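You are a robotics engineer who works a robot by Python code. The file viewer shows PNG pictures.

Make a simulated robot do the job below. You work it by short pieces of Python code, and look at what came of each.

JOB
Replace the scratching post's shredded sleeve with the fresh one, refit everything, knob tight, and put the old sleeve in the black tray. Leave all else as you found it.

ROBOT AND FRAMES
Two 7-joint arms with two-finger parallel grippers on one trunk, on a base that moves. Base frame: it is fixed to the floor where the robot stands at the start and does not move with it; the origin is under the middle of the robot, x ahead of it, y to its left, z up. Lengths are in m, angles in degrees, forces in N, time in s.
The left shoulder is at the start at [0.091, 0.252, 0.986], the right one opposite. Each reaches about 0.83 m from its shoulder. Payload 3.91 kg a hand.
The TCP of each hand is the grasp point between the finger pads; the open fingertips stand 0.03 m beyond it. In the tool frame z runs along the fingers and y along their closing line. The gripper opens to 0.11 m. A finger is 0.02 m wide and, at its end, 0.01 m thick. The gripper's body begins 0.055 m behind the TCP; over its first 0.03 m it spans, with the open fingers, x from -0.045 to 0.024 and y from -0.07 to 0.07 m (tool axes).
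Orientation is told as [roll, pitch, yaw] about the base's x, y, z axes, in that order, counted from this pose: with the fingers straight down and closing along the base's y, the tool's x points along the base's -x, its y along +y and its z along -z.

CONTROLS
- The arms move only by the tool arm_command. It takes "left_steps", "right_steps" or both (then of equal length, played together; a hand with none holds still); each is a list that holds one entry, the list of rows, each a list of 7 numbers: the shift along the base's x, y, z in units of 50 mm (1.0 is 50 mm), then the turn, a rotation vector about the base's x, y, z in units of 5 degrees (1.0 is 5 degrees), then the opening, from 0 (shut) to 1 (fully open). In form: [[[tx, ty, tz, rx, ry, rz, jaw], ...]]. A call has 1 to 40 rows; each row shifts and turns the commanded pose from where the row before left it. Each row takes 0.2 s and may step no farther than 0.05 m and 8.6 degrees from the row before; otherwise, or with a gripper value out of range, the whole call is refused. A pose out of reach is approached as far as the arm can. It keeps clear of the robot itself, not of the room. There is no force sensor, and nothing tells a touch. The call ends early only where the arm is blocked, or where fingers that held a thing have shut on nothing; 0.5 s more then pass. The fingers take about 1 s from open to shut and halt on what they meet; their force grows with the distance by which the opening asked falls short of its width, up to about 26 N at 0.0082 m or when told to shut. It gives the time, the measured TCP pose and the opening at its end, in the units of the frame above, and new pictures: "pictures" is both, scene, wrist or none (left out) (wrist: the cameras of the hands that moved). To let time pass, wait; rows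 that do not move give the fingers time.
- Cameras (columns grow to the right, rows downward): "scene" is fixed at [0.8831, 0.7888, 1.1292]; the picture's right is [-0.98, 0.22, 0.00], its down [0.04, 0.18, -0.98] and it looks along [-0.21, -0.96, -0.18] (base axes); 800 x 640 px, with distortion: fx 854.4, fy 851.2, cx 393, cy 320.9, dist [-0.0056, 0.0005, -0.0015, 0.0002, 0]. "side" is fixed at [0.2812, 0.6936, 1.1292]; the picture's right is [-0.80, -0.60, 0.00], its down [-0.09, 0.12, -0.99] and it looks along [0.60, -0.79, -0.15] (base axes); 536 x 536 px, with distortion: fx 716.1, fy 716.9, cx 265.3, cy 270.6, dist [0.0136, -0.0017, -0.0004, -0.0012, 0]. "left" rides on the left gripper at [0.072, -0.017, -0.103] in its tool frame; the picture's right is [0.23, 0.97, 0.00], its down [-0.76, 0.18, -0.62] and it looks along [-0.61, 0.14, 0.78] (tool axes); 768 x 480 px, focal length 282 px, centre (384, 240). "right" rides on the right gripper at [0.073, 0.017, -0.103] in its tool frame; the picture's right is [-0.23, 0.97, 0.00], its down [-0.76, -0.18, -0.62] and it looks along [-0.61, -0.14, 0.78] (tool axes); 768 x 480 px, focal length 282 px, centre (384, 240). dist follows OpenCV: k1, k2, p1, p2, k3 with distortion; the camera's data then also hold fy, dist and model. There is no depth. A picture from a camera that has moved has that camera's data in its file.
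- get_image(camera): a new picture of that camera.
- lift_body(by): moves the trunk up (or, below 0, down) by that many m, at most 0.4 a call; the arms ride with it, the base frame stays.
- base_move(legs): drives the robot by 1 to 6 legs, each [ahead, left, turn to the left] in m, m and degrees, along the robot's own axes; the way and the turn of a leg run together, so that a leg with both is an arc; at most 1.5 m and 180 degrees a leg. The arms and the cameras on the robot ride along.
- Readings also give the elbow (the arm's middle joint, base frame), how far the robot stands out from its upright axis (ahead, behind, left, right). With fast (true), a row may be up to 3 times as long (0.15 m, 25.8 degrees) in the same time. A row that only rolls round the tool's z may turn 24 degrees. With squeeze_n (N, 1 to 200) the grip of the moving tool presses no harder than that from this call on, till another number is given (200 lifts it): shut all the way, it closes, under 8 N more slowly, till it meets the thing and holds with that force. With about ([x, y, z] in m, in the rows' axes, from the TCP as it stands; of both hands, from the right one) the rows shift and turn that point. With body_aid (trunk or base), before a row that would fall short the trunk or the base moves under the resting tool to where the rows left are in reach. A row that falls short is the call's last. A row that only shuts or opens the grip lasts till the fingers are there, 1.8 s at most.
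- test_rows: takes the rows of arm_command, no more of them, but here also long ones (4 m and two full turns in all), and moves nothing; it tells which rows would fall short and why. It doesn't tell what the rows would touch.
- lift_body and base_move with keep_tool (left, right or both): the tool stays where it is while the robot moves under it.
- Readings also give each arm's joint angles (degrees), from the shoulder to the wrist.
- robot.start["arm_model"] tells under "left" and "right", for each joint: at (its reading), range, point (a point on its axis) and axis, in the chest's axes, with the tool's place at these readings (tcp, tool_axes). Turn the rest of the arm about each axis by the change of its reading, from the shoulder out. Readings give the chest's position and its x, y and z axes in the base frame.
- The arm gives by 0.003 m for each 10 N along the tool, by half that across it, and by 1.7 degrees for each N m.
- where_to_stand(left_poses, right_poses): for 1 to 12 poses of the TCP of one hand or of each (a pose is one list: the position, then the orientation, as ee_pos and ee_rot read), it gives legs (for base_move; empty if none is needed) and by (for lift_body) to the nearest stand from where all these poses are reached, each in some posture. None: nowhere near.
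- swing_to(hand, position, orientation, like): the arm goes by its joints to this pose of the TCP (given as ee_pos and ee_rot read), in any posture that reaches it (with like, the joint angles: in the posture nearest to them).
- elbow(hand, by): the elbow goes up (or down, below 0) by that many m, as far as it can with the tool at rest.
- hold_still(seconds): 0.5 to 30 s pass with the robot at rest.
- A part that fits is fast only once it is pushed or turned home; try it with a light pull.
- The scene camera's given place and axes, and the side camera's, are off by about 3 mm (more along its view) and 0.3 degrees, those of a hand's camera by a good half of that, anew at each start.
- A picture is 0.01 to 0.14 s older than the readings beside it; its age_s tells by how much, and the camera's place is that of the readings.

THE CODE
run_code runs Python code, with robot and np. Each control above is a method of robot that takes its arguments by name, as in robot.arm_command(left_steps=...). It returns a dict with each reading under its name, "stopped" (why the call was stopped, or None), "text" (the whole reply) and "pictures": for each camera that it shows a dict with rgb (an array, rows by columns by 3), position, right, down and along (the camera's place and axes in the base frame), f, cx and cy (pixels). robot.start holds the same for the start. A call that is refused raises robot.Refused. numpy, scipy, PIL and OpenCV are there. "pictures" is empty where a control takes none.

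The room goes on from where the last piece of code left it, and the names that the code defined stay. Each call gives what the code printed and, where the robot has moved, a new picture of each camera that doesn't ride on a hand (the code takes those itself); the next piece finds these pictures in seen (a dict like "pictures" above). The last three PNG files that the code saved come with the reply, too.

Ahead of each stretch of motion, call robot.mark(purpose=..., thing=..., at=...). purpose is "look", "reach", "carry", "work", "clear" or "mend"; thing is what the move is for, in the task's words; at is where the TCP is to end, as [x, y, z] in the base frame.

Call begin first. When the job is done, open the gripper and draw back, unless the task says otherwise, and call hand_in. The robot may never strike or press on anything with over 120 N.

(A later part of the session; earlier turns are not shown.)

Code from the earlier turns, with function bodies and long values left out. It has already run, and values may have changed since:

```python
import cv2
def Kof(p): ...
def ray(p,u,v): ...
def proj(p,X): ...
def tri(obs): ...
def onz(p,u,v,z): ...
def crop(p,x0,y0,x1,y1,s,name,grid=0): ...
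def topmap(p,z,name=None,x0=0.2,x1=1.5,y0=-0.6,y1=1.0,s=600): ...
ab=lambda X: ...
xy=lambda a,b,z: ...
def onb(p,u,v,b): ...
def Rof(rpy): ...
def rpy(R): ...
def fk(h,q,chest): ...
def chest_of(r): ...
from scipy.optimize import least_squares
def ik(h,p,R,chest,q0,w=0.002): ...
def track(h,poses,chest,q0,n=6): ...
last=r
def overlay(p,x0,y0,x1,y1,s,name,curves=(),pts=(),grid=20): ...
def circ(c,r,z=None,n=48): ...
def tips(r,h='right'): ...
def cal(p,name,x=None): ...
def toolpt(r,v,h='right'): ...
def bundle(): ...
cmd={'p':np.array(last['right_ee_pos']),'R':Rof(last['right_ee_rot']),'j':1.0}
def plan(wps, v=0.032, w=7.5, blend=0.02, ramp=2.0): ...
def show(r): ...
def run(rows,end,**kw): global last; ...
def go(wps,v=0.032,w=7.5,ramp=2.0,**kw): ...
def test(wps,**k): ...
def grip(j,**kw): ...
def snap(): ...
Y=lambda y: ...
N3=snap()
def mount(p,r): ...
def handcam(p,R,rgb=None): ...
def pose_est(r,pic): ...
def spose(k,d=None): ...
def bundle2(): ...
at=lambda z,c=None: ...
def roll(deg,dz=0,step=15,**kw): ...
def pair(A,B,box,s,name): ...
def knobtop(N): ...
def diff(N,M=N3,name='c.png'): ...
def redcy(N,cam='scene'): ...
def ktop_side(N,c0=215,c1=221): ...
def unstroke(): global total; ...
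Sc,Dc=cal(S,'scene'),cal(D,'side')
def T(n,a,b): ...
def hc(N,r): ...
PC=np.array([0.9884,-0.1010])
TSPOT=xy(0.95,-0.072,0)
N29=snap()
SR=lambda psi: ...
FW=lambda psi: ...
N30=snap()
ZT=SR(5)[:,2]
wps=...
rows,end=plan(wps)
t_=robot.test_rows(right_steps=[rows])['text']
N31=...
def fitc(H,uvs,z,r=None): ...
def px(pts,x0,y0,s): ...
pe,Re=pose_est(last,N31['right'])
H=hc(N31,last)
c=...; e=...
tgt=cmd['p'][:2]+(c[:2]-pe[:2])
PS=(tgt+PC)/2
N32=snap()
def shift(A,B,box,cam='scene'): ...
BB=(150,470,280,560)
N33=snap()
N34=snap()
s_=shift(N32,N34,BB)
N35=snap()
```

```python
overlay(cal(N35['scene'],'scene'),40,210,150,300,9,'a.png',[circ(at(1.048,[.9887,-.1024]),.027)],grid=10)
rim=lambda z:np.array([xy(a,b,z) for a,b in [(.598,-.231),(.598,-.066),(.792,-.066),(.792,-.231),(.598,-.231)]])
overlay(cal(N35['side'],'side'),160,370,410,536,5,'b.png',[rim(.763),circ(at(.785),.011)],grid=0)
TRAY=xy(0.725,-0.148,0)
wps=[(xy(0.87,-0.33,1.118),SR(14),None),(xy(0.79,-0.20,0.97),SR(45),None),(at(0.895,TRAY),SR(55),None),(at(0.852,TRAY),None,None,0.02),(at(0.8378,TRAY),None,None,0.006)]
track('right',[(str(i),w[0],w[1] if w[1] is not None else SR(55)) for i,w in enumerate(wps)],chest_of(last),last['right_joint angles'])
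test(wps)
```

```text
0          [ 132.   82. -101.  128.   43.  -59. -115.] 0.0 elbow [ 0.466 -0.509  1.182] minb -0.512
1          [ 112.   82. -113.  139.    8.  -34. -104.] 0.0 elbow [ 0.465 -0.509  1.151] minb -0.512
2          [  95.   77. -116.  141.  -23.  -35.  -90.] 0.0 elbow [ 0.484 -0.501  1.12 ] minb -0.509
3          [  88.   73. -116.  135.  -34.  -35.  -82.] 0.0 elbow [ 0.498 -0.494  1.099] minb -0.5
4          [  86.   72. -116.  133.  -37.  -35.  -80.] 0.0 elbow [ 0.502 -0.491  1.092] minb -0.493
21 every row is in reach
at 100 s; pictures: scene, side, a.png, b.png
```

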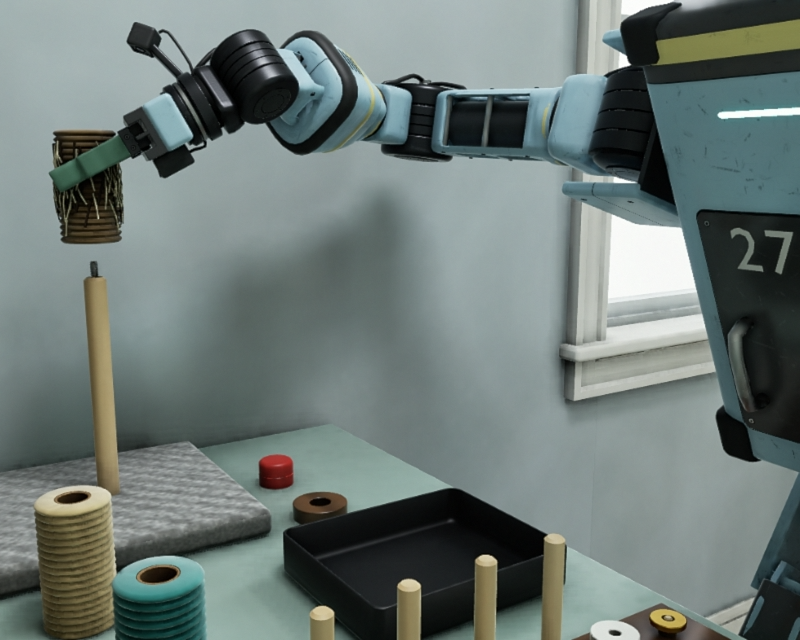

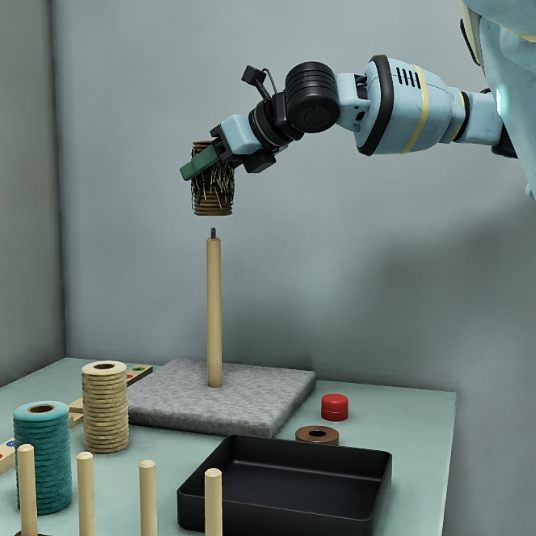

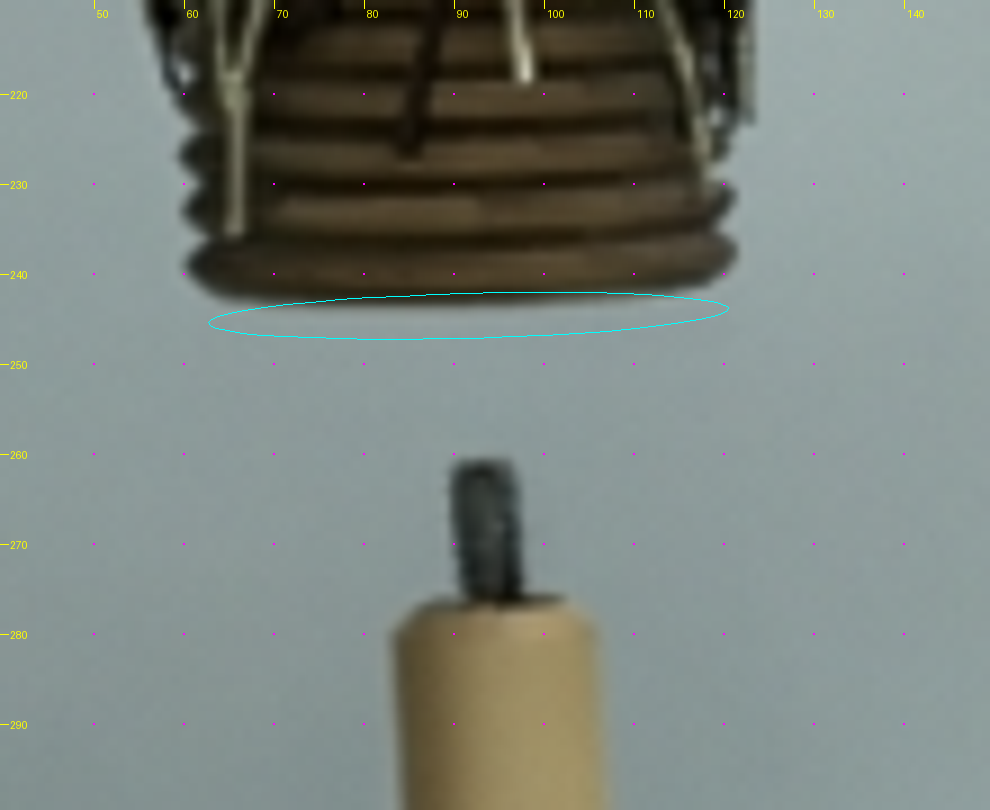

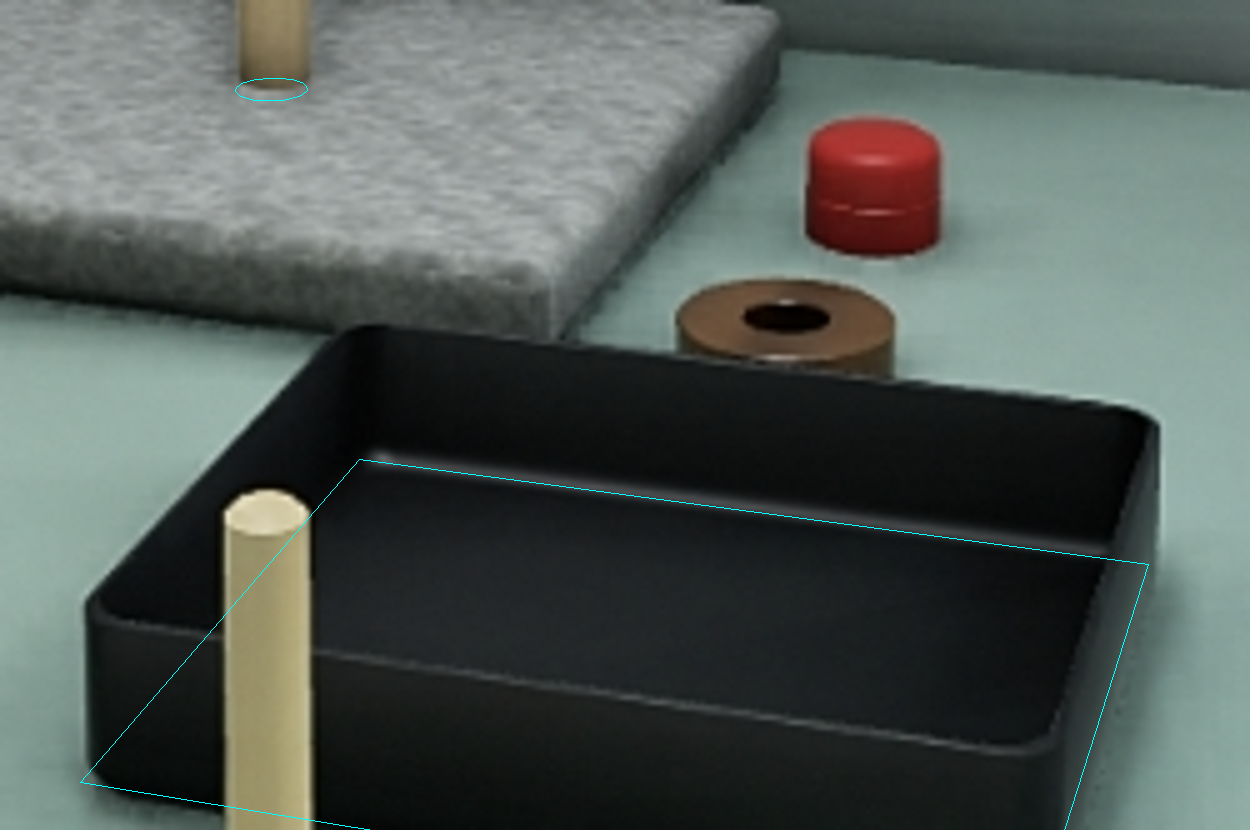

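```python
wps[-1]=(at(0.8352,TRAY),None,None,0.006)
robot.mark(purpose='carry',thing='shredded sleeve',at=at(0.8352,TRAY).tolist())
go(wps)
N36=snap();r36=last
overlay(cal(N36['side'],'side'),160,340,410,536,5,'a.png',[circ(at(.764,TRAY),.027),circ(at(.872,TRAY),.012)],grid=0)
pair(N35['right'],N36['right'],(240,90,530,330),2.5,'b.png')
```

```text
t 104.6 stopped None pos [0.7326, 0.1088, 0.8379] rot [0.3, 61.9, -124.9] open 0.0561
  err mm [ 0.7 -0.1  2.7] deg [-0.16 -0.06 -0.16] q [91.0, 71.0, -121.1, 132.8, -38.4, -36.5, -77.5] elbow ab [ 0.51  -0.49   1.097]
at 105 s; pictures: scene, side, a.png, b.png
```

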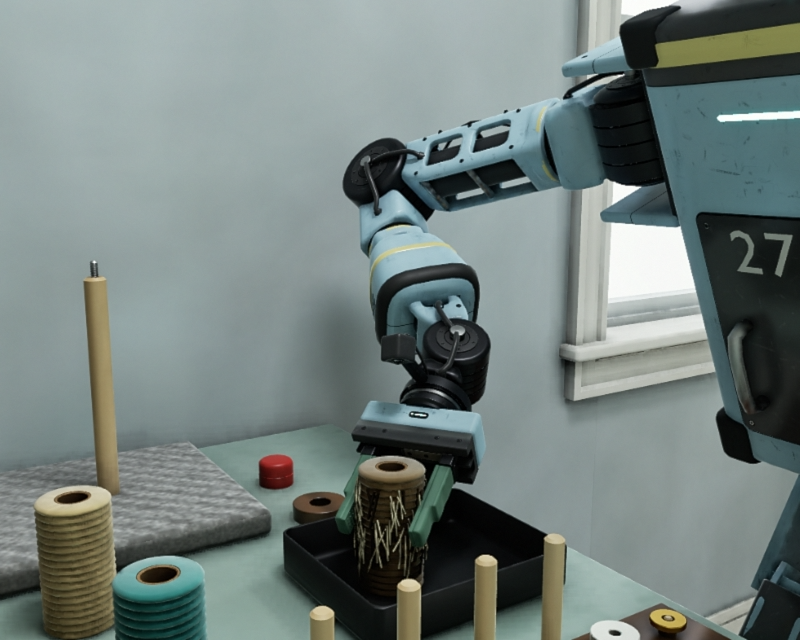

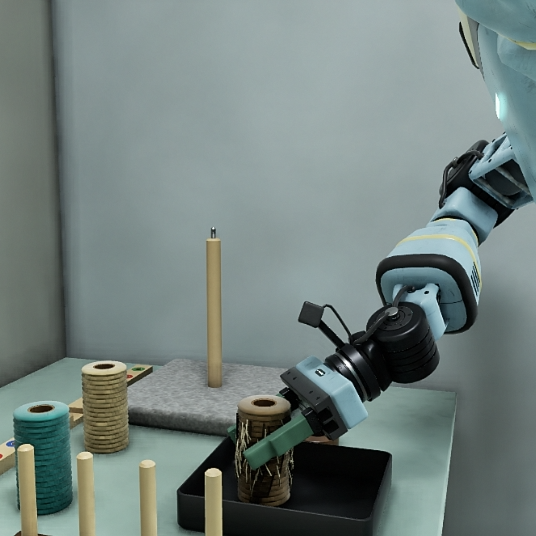

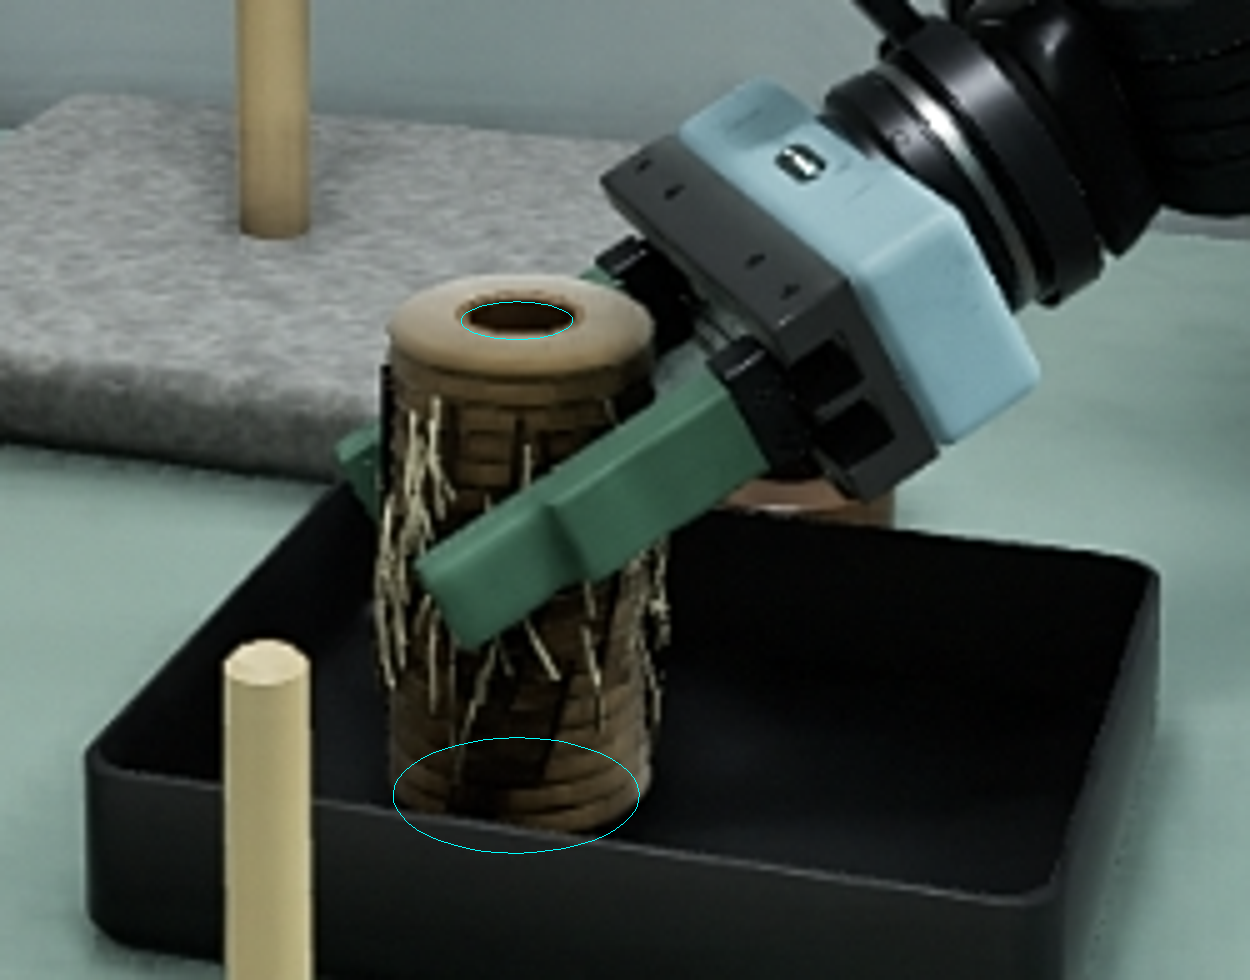

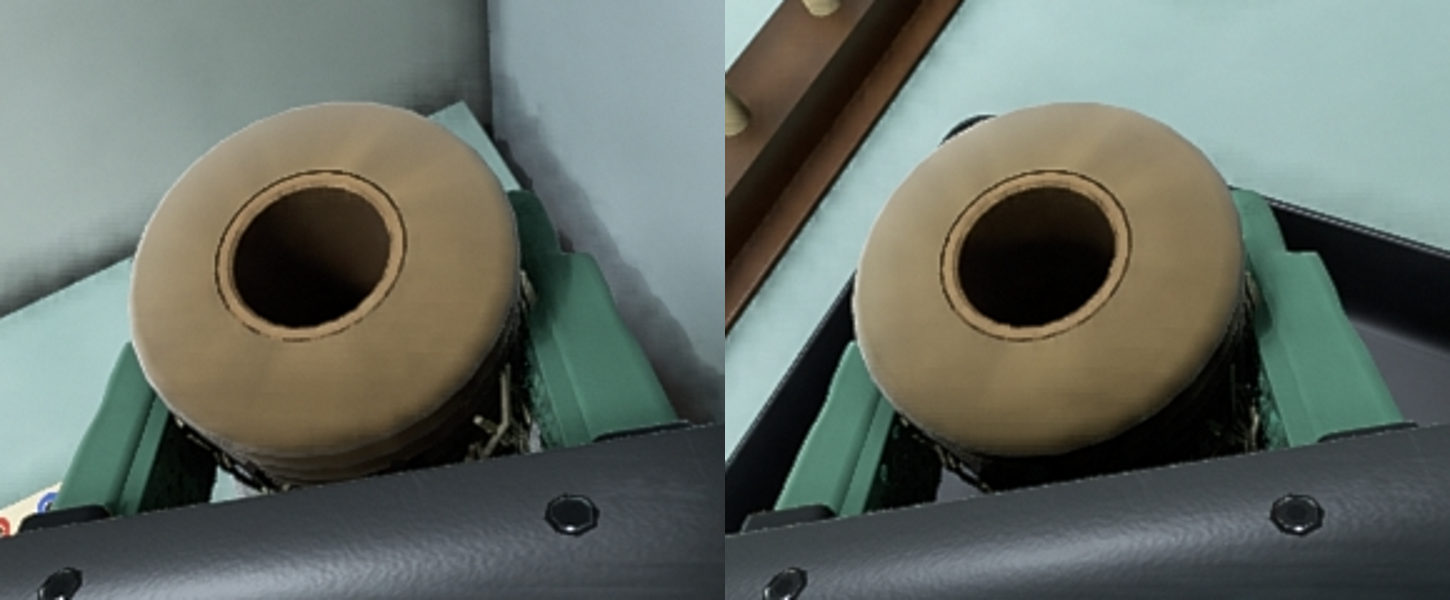

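```python
robot.mark(purpose='clear',thing='shredded sleeve',at=at(0.8352,TRAY).tolist())
grip(0.78)
N37=snap()
FC=np.array([0.9905,0.1098])+np.array([0.0005,0.0008])
ZF=SR(22)[:,2]
wps=[(xy(0.727,-0.147,0.898),None,None,0.022),(xy(0.765,-0.15,0.925),SR(52),None),(at(.832,FC)-0.09*ZF+[0,0,0.035],SR(24),None),(at(.832,FC)-0.04*ZF,SR(22),None,0.022)]
rows,end=plan(wps);t_=robot.test_rows(right_steps=[rows])['text'];print(t_)
pair(N36['right'],N37['right'],(240,90,530,330),2.5,'b.png')
if t_.startswith('every row'):
    robot.mark(purpose='reach',thing='fresh sleeve',at=at(0.832,FC).tolist())
    run(rows,end)
    N38=snap();r38=last
    overlay(hc(N38,last),200,60,580,330,3,'c.png',[circ(at(.865,FC),.028),circ(at(.868,FC),.0135)],grid=0)
```

```text
t 105.1 stopped None pos [0.733, 0.1087, 0.8359] rot [0.2, 61.9, -125.0] open 0.0859
  err mm [ 1.1 -0.2  0.7] deg [-0.14 -0.02 -0.18] q [90.8, 70.9, -121.1, 132.7, -38.7, -36.5, -77.2] elbow ab [ 0.51  -0.49   1.097]
every row is in reach
t 108.5 stopped None pos [0.9607, 0.0948, 0.8512] rot [-0.3, 62.1, -158.3] open 0.0859
  err mm [ 2.4 -2.6  0.4] deg [ 0.17 -0.04 -0.03] q [101.1, 55.6, -113.5, 104.8, -7.4, -46.0, -73.1] elbow ab [ 0.598 -0.442  1.103]
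at 108 s; pictures: scene, side, b.png, c.png
```

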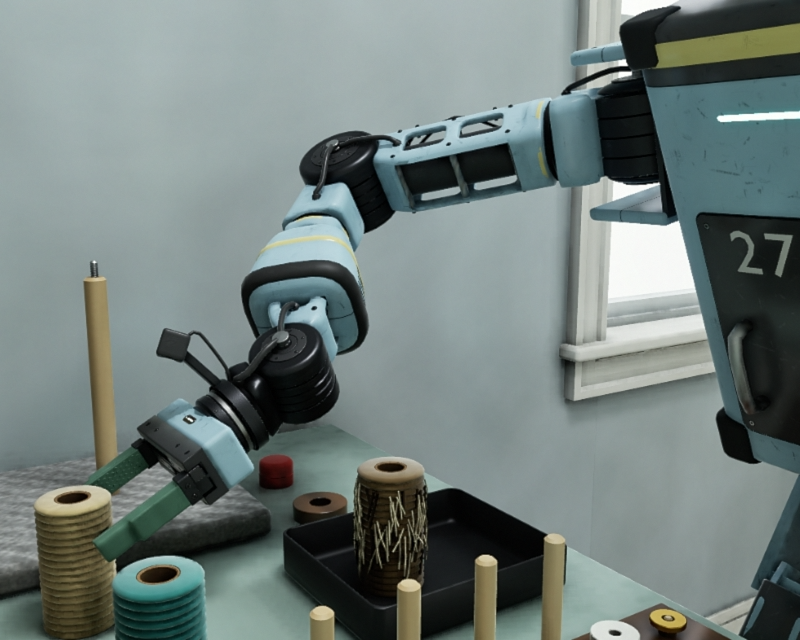

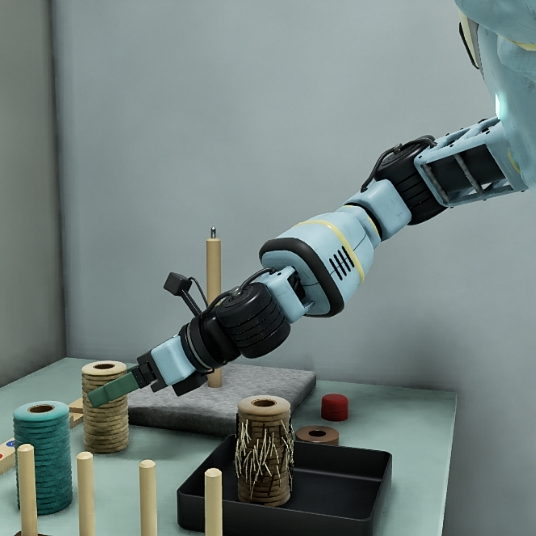

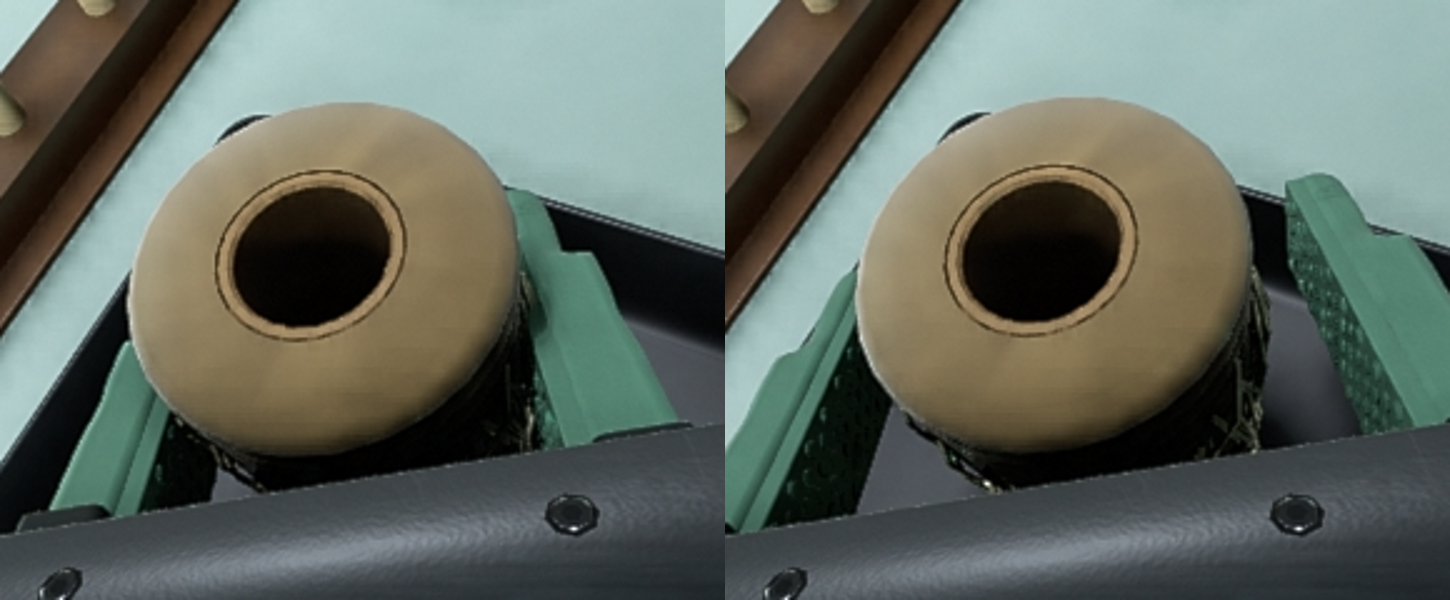

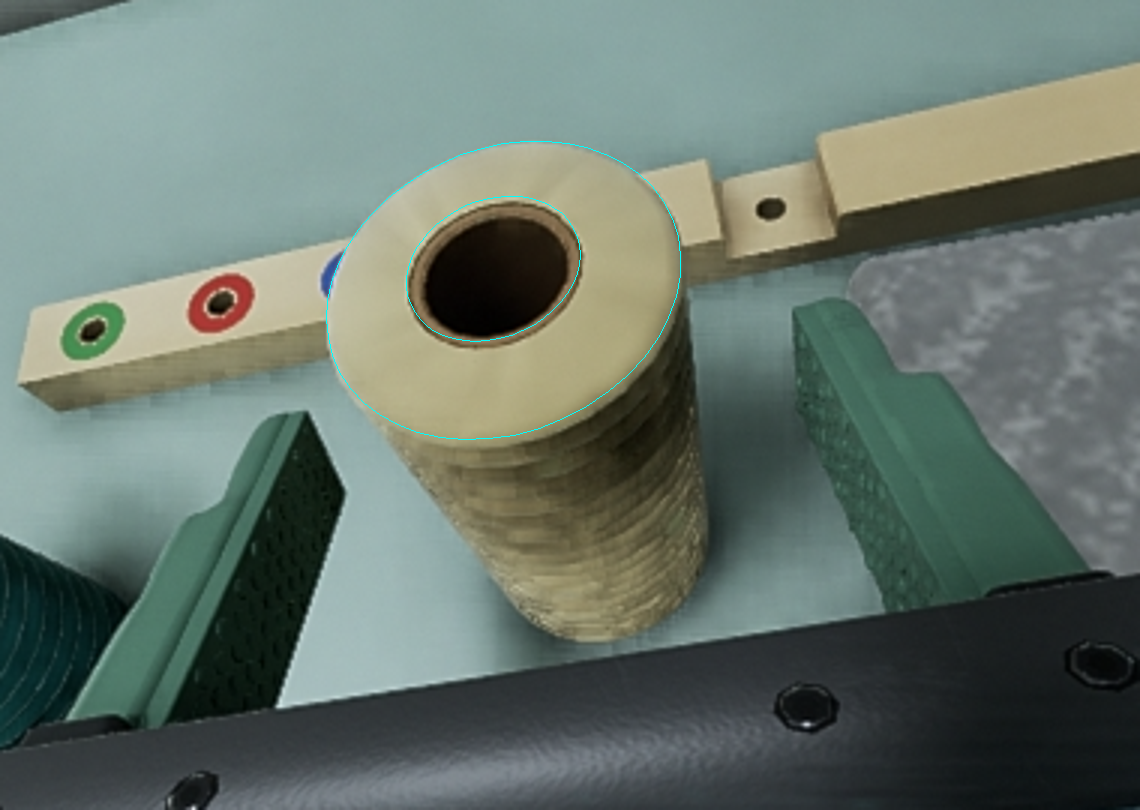

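```python
pe,Re=pose_est(last,N38['right']);off=pe[:2]-cmd['p'][:2];print(off)
FG=FC-off*0.8-0.0005*FW(22)[:2]
go([(at(.832,FG),None,0.6)],v=0.016)
grip(0.0)
N39=snap();r39=last
pair(N35['right'],N39['right'],(240,90,530,330),2.5,'b.png')
wps=[(at(0.90,FG),None,None,0.025),(xy(0.955,-0.265,1.07),SR(16),None),(xy(0.93,-0.33,1.125),SR(10),None),(at(1.125,PS),SR(5),None,0.025),(at(1.113,PS),None,None,0.01)]
test(wps)
```

```text
[ 0.0022 -0.0016]
t 109.7 stopped None pos [0.9895, 0.1084, 0.8339] rot [-0.4, 62.1, -158.5] open 0.0673
  err mm [ 0.7 -3.3  1.9] deg [ 0.21 -0.02 -0.15] q [99.1, 50.5, -112.2, 95.7, -7.4, -42.5, -71.6] elbow ab [ 0.615 -0.423  1.092]
t 110.7 stopped None pos [0.9891, 0.1086, 0.8339] rot [-0.3, 62.2, -158.5] open 0.0573
  err mm [ 0.3 -3.1  1.9] deg [ 0.2  -0.13 -0.23] q [99.0, 50.5, -112.2, 95.8, -7.4, -42.6, -71.6] elbow ab [ 0.615 -0.423  1.092]
19 every row is in reach
at 111 s; pictures: scene, side, b.png
```

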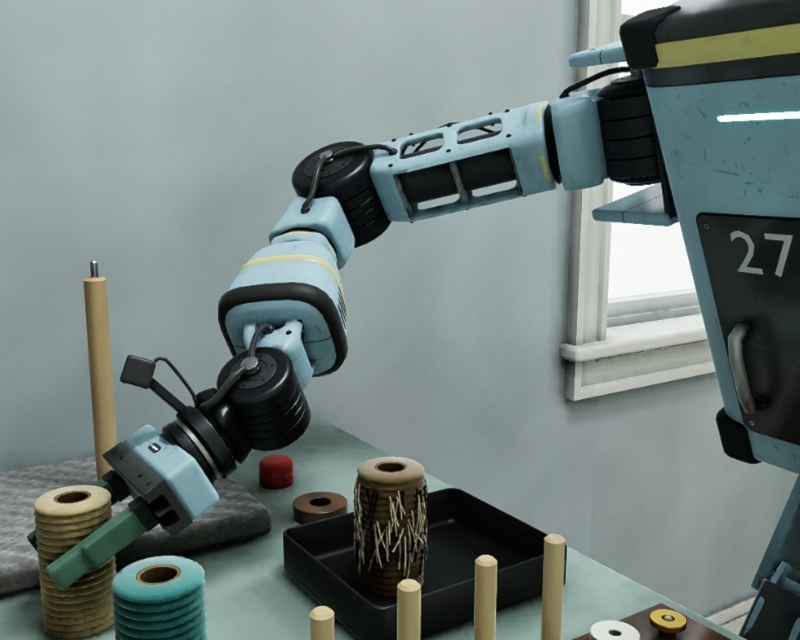

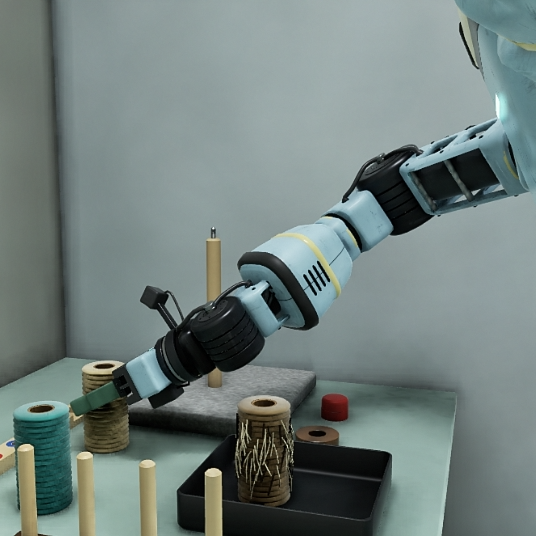

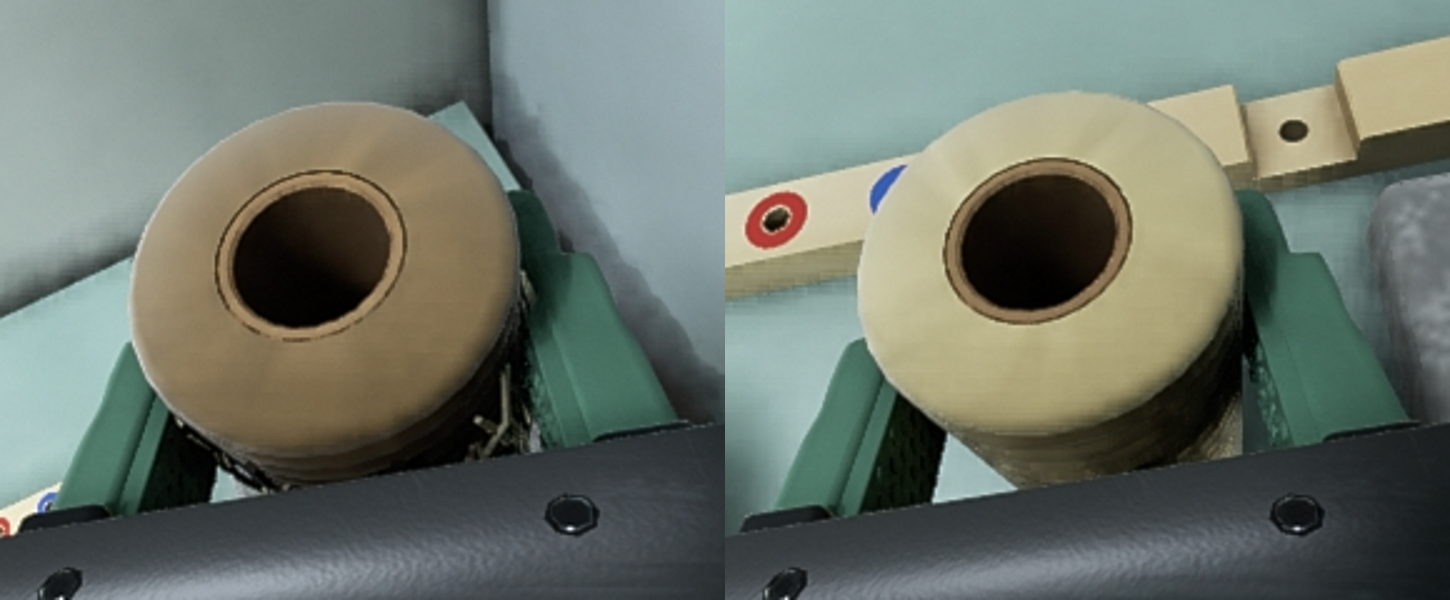

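```python
PF=PS-0.003*FW(5)[:2]+np.array([0,0.0005])
wps[-2]=(at(1.125,PF),SR(5),None,0.025);wps[-1]=(at(1.113,PF),None,None,0.01)
robot.mark(purpose='carry',thing='fresh sleeve',at=at(0.86,PF).tolist())
go(wps)
N40=snap();r40=last
def edges(N,cam,v0,v1,ul,ur,w=5):
    a=N[cam]['rgb'][v0:v1].astype(float).mean(0)
    g=np.linalg.norm(np.diff(a,axis=0),axis=1);out=[]
    for u in (ul,ur):
        u=int(round(u));seg=g[u-w:u+w];i=np.argmax(seg)+u-w
        ww=g[i-2:i+3];ww=np.clip(ww-0.2*ww.max(),0,None);out.append((ww*(np.arange(i-2,i+3)+.5)).sum()/ww.sum())
    return np.array(out)
def axis_at(N,c,z,r,h=0.006,w=5):
    obs=[];ws=[]
    for cam,Cc in (('scene',Sc),('side',Dc)):
        uv=proj(Cc,circ(at(z,c),r));vc=proj(Cc,at(z,c))[0,1];dv=abs(proj(Cc,at(z+h,c))[0,1]-vc)
        v0,v1=int(round(vc-dv)),int(round(vc+dv))+1
        e=edges(N,cam,v0,v1,uv[:,0].min(),uv[:,0].max(),w);obs.append((Cc,e.mean(),(v0+v1-1)/2));ws.append((e[1]-e[0])/np.ptp(uv[:,0])*2*r*1000)
    X,e=tri(obs);return X,np.round(ws,1)
RC=np.array([.9887,-.1024])
for z in (0.81,0.9,1.0): print('rod',axis_at(N40,RC,z,.011))
for z in (1.048,1.06,1.072): print('sleeve',axis_at(N40,RC,z,.027))
pair(N39['right'],N40['right'],(240,90,530,330),2.5,'c.png')
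overlay(cal(N40['scene'],'scene'),30,120,160,300,6,'a.png',[circ(at(1.043,RC),.028),circ(at(1.144,RC),.028)],grid=10);overlay(cal(N40['side'],'side'),170,135,260,255,9,'b.png',[circ(at(1.043,RC),.028),circ(at(1.144,RC),.028)],grid=10)
```

```text
t 115.0 stopped None pos [0.9873, -0.1034, 1.1111] rot [-0.3, 61.8, -175.4] open 0.0573
  err mm [ 0.2 -2.3 -1.9] deg [ 0.12  0.21 -0.14] q [139.1, 85.1, -109.8, 114.6, 44.1, -53.2, -119.8] elbow ab [ 0.448 -0.515  1.177]
rod (array([ 0.9876, -0.1007,  0.8104]), array([21.3, 21. ]))
rod (array([ 0.9878, -0.1012,  0.9003]), array([21.8, 19.3]))
rod (array([ 0.9885, -0.1029,  1.0005]), array([21.4, 21.7]))
sleeve (array([ 0.9879, -0.1017,  1.0483]), array([55.7, 55.2]))
sleeve (array([ 0.988 , -0.1015,  1.0604]), array([55.5, 55.6]))
sleeve (array([ 0.9882, -0.1016,  1.0722]), array([55.4, 55.5]))
at 115 s; pictures: scene, side, c.png, a.png, b.png
```

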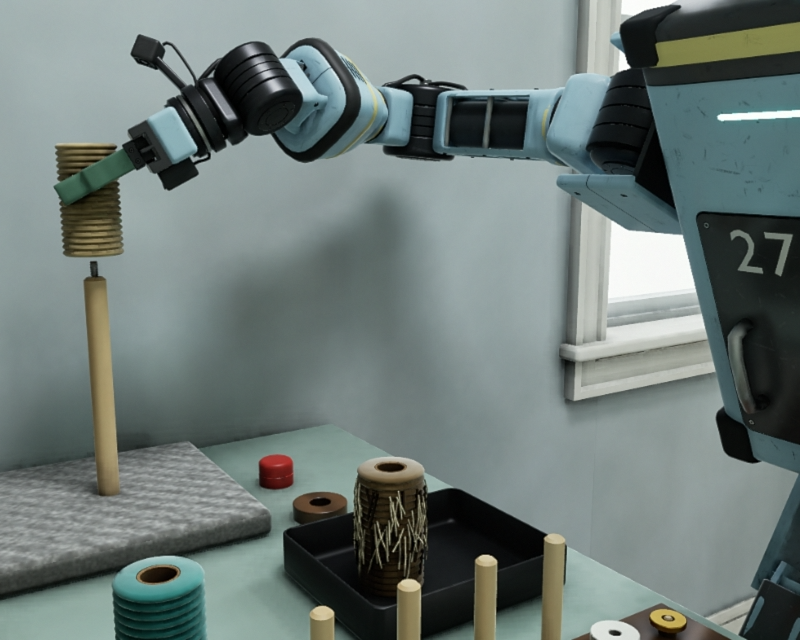

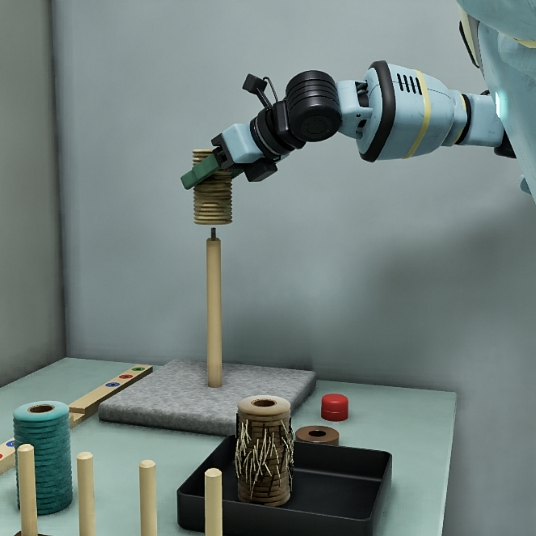

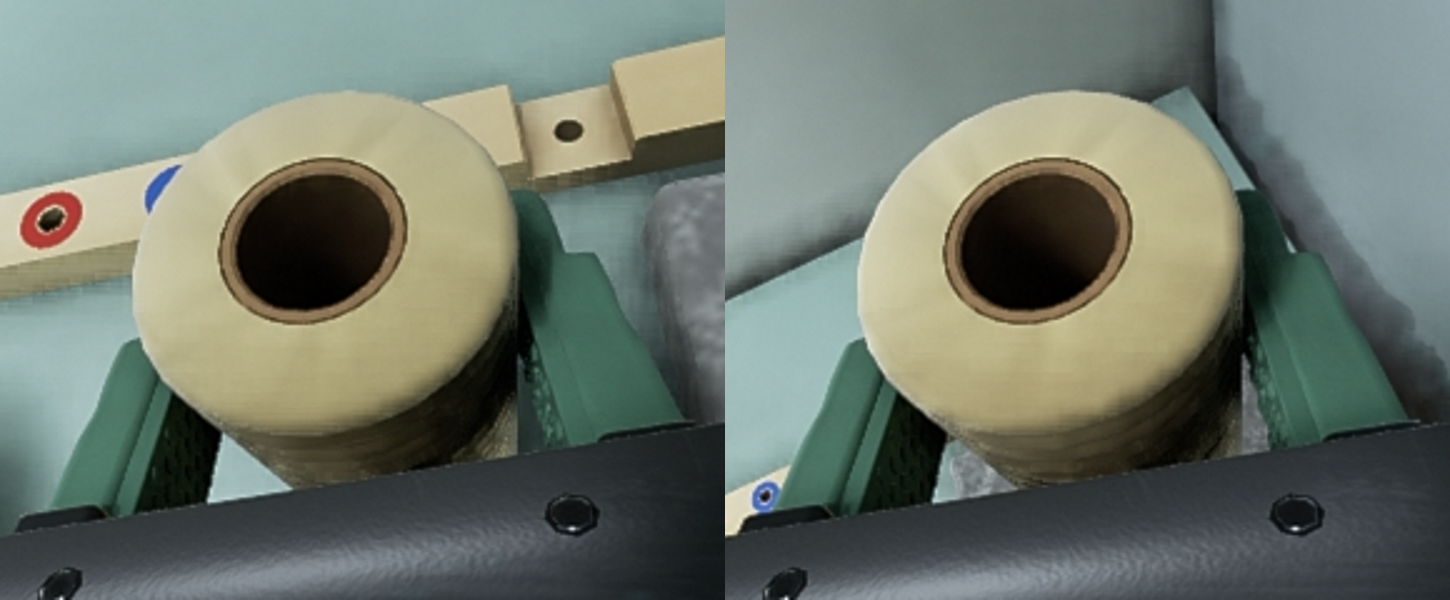

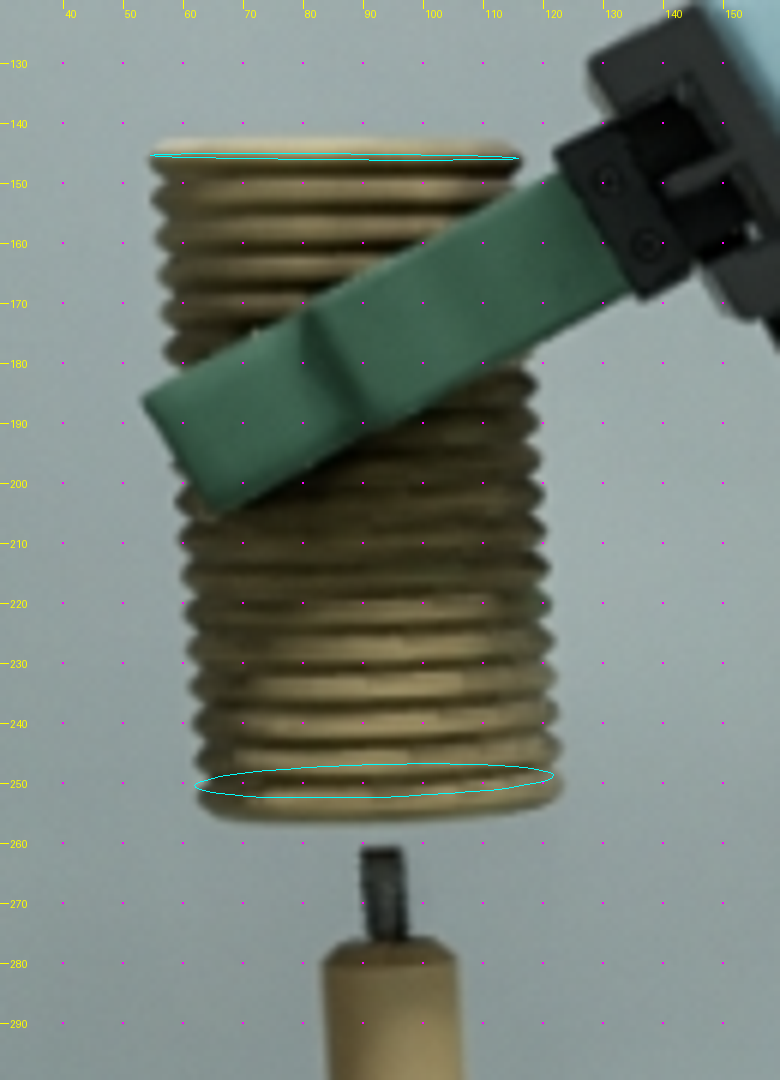

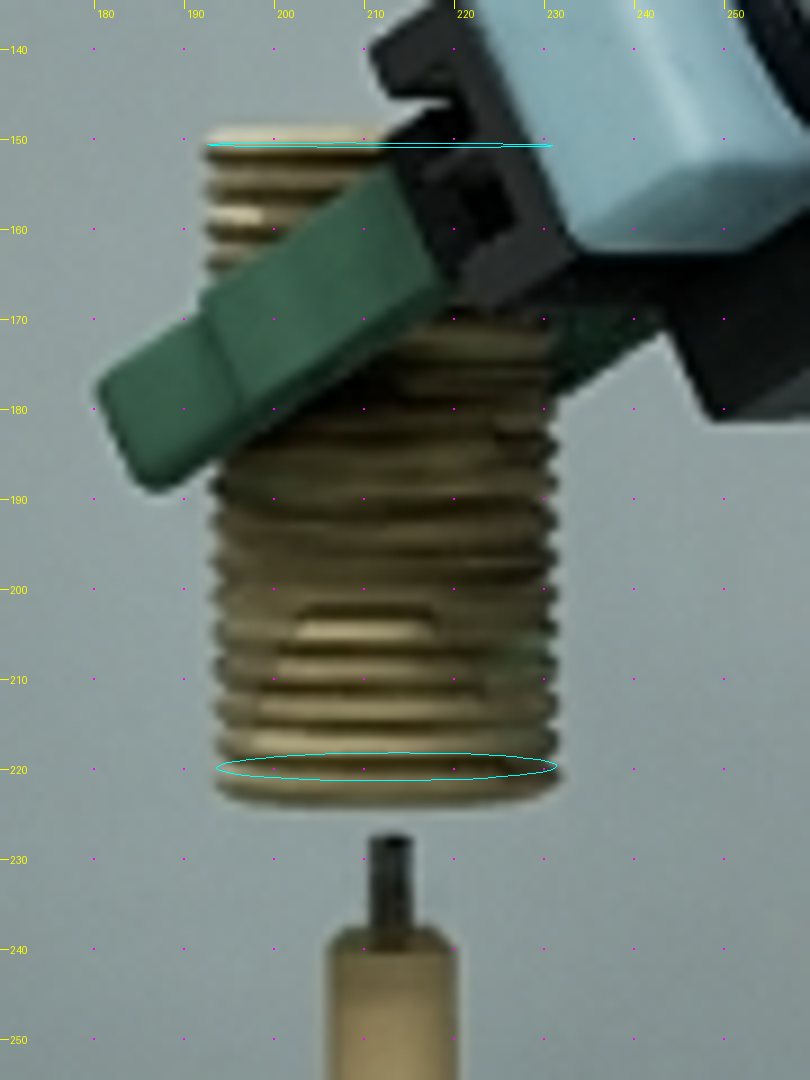

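```python
PF=PF+np.array([0.0006,-0.0008])
go([(at(1.10,PF),None,None,0.008),(at(1.065,PF),None,None,0.007)])
N41=snap();r41=last
s1=shift(N40,N41,BB);s2=shift(N40,N41,(320,145,410,235),'right');print(s1,s2)
for z in (0.9,0.97): print('rod',axis_at(N41,RC,z,.011))
for z in (1.0,1.015): print('sleeve',axis_at(N41,RC,z,.027))
pair(N40['right'],N41['right'],(240,90,530,330),2.5,'c.png')
if np.abs(s1[0]).max()<0.8 and np.abs(s2[0]).max()<2 and abs(last['right_ee_pos'][2]-1.065)<0.003:
    go([(at(0.875,PF+[0,0.0005]),None,None,0.016),(at(0.8598,PF+[0,0.0005]),None,None,0.006)])
    N42=snap();r42=last;print(shift(N40,N42,BB))
    pair(N40['right'],N42['right'],(240,90,530,330),2.5,'c.png')
    pair(N33['scene'],N42['scene'],(40,370,180,520),5,'a.png')
```

```text
t 117.0 stopped None pos [0.9894, -0.1047, 1.0661] rot [-0.3, 61.9, -175.4] open 0.0573
  err mm [ 1.7 -2.8  1.1] deg [ 0.13  0.11 -0.14] q [133.3, 85.4, -111.9, 114.8, 35.9, -48.7, -112.9] elbow ab [ 0.449 -0.512  1.169]
(array([0.01, 0.01], dtype=float32), 1.0) (array([ 0.03, -0.02], dtype=float32), 1.0)
rod (array([ 0.9879, -0.1014,  0.9002]), array([21.9, 19.7]))
rod (array([ 0.9884, -0.1025,  0.9701]), array([21.5, 21.6]))
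sleeve (array([ 0.9884, -0.103 ,  1.0005]), array([56.1, 55.6]))
sleeve (array([ 0.9884, -0.1025,  1.0151]), array([55.8, 55.2]))
t 120.7 stopped None pos [0.9887, -0.1046, 0.8612] rot [-0.1, 61.8, -175.4] open 0.0573
  err mm [ 1.  -3.2  1.4] deg [ 0.03  0.2  -0.31] q [107.5, 74.0, -121.1, 102.1, -8.6, -40.4, -66.4] elbow ab [ 0.508 -0.495  1.137]
(array([-0.02,  0.01], dtype=float32), 0.97)
at 121 s; pictures: scene, side, c.png, a.png
```

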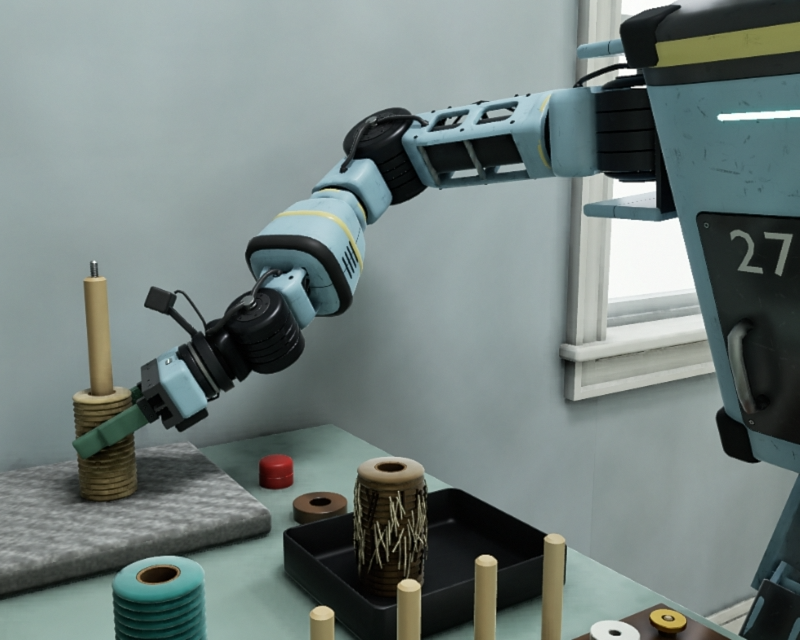

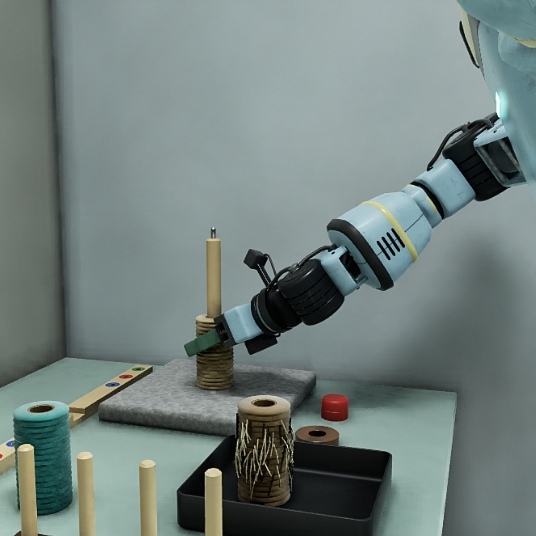

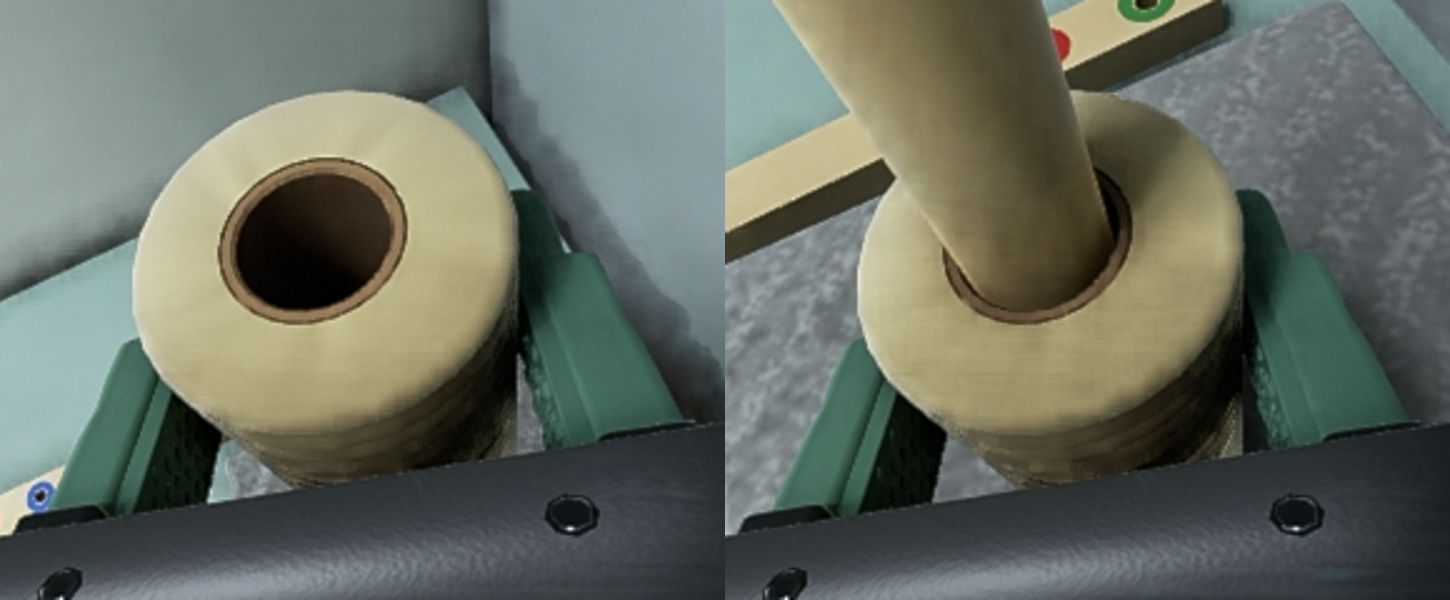

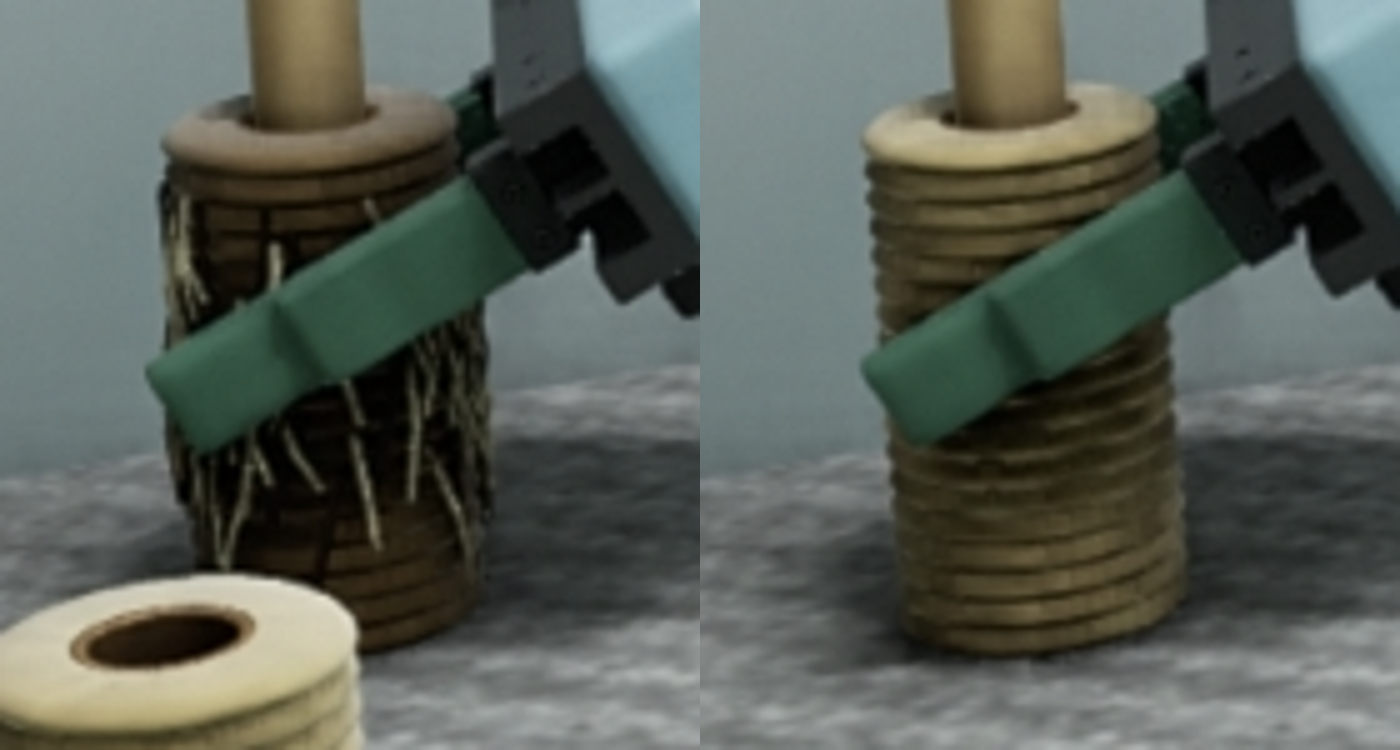

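```python
robot.mark(purpose='clear',thing='fresh sleeve',at=(at(.86,PF)-0.08*ZT).tolist())
grip(0.76)
wps=[(at(.86,PF)-0.085*ZT,None,None,0.026),(xy(0.83,-0.28,0.945),Rof([0,45,185]),0.76),(at(0.935,TSPOT),Y(185),0.74),(at(0.8575,TSPOT),None,0.64,0.02)]
rows,end=plan(wps);t_=robot.test_rows(right_steps=[rows])['text'];print(t_)
if t_.startswith('every row'):
    robot.mark(purpose='reach',thing='teal sleeve',at=at(0.8575,TSPOT).tolist())
    run(rows,end)
    N43=snap();r43=last;print(shift(N30,N43,(345,250,425,312),'right'),shift(N40,N43,BB))
    pair(N30['right'],N43['right'],(240,90,530,330),2.5,'c.png')
```

```text
t 121.2 stopped None pos [0.9884, -0.1034, 0.8611] rot [0.0, 61.9, -175.3] open 0.0839
  err mm [ 0.7 -2.   1.3] deg [-0.01  0.1  -0.3 ] q [107.3, 73.9, -121.1, 102.0, -8.9, -40.5, -66.2] elbow ab [ 0.508 -0.495  1.135]
every row is in reach
t 126.2 stopped None pos [0.9194, 0.2555, 0.8579] rot [0.3, -0.2, -175.1] open 0.0699
  err mm [ 2.1 -1.8  0.4] deg [-0.32  0.17 -0.1 ] q [108.9, 18.1, -103.0, 62.5, 92.4, -75.0, -120.6] elbow ab [ 0.719 -0.259  1.128]
(array([-1.95,  0.71], dtype=float32), 0.96) (array([ 0.15, -0.04], dtype=float32), 0.61)
at 126 s; pictures: scene, side, c.png
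```

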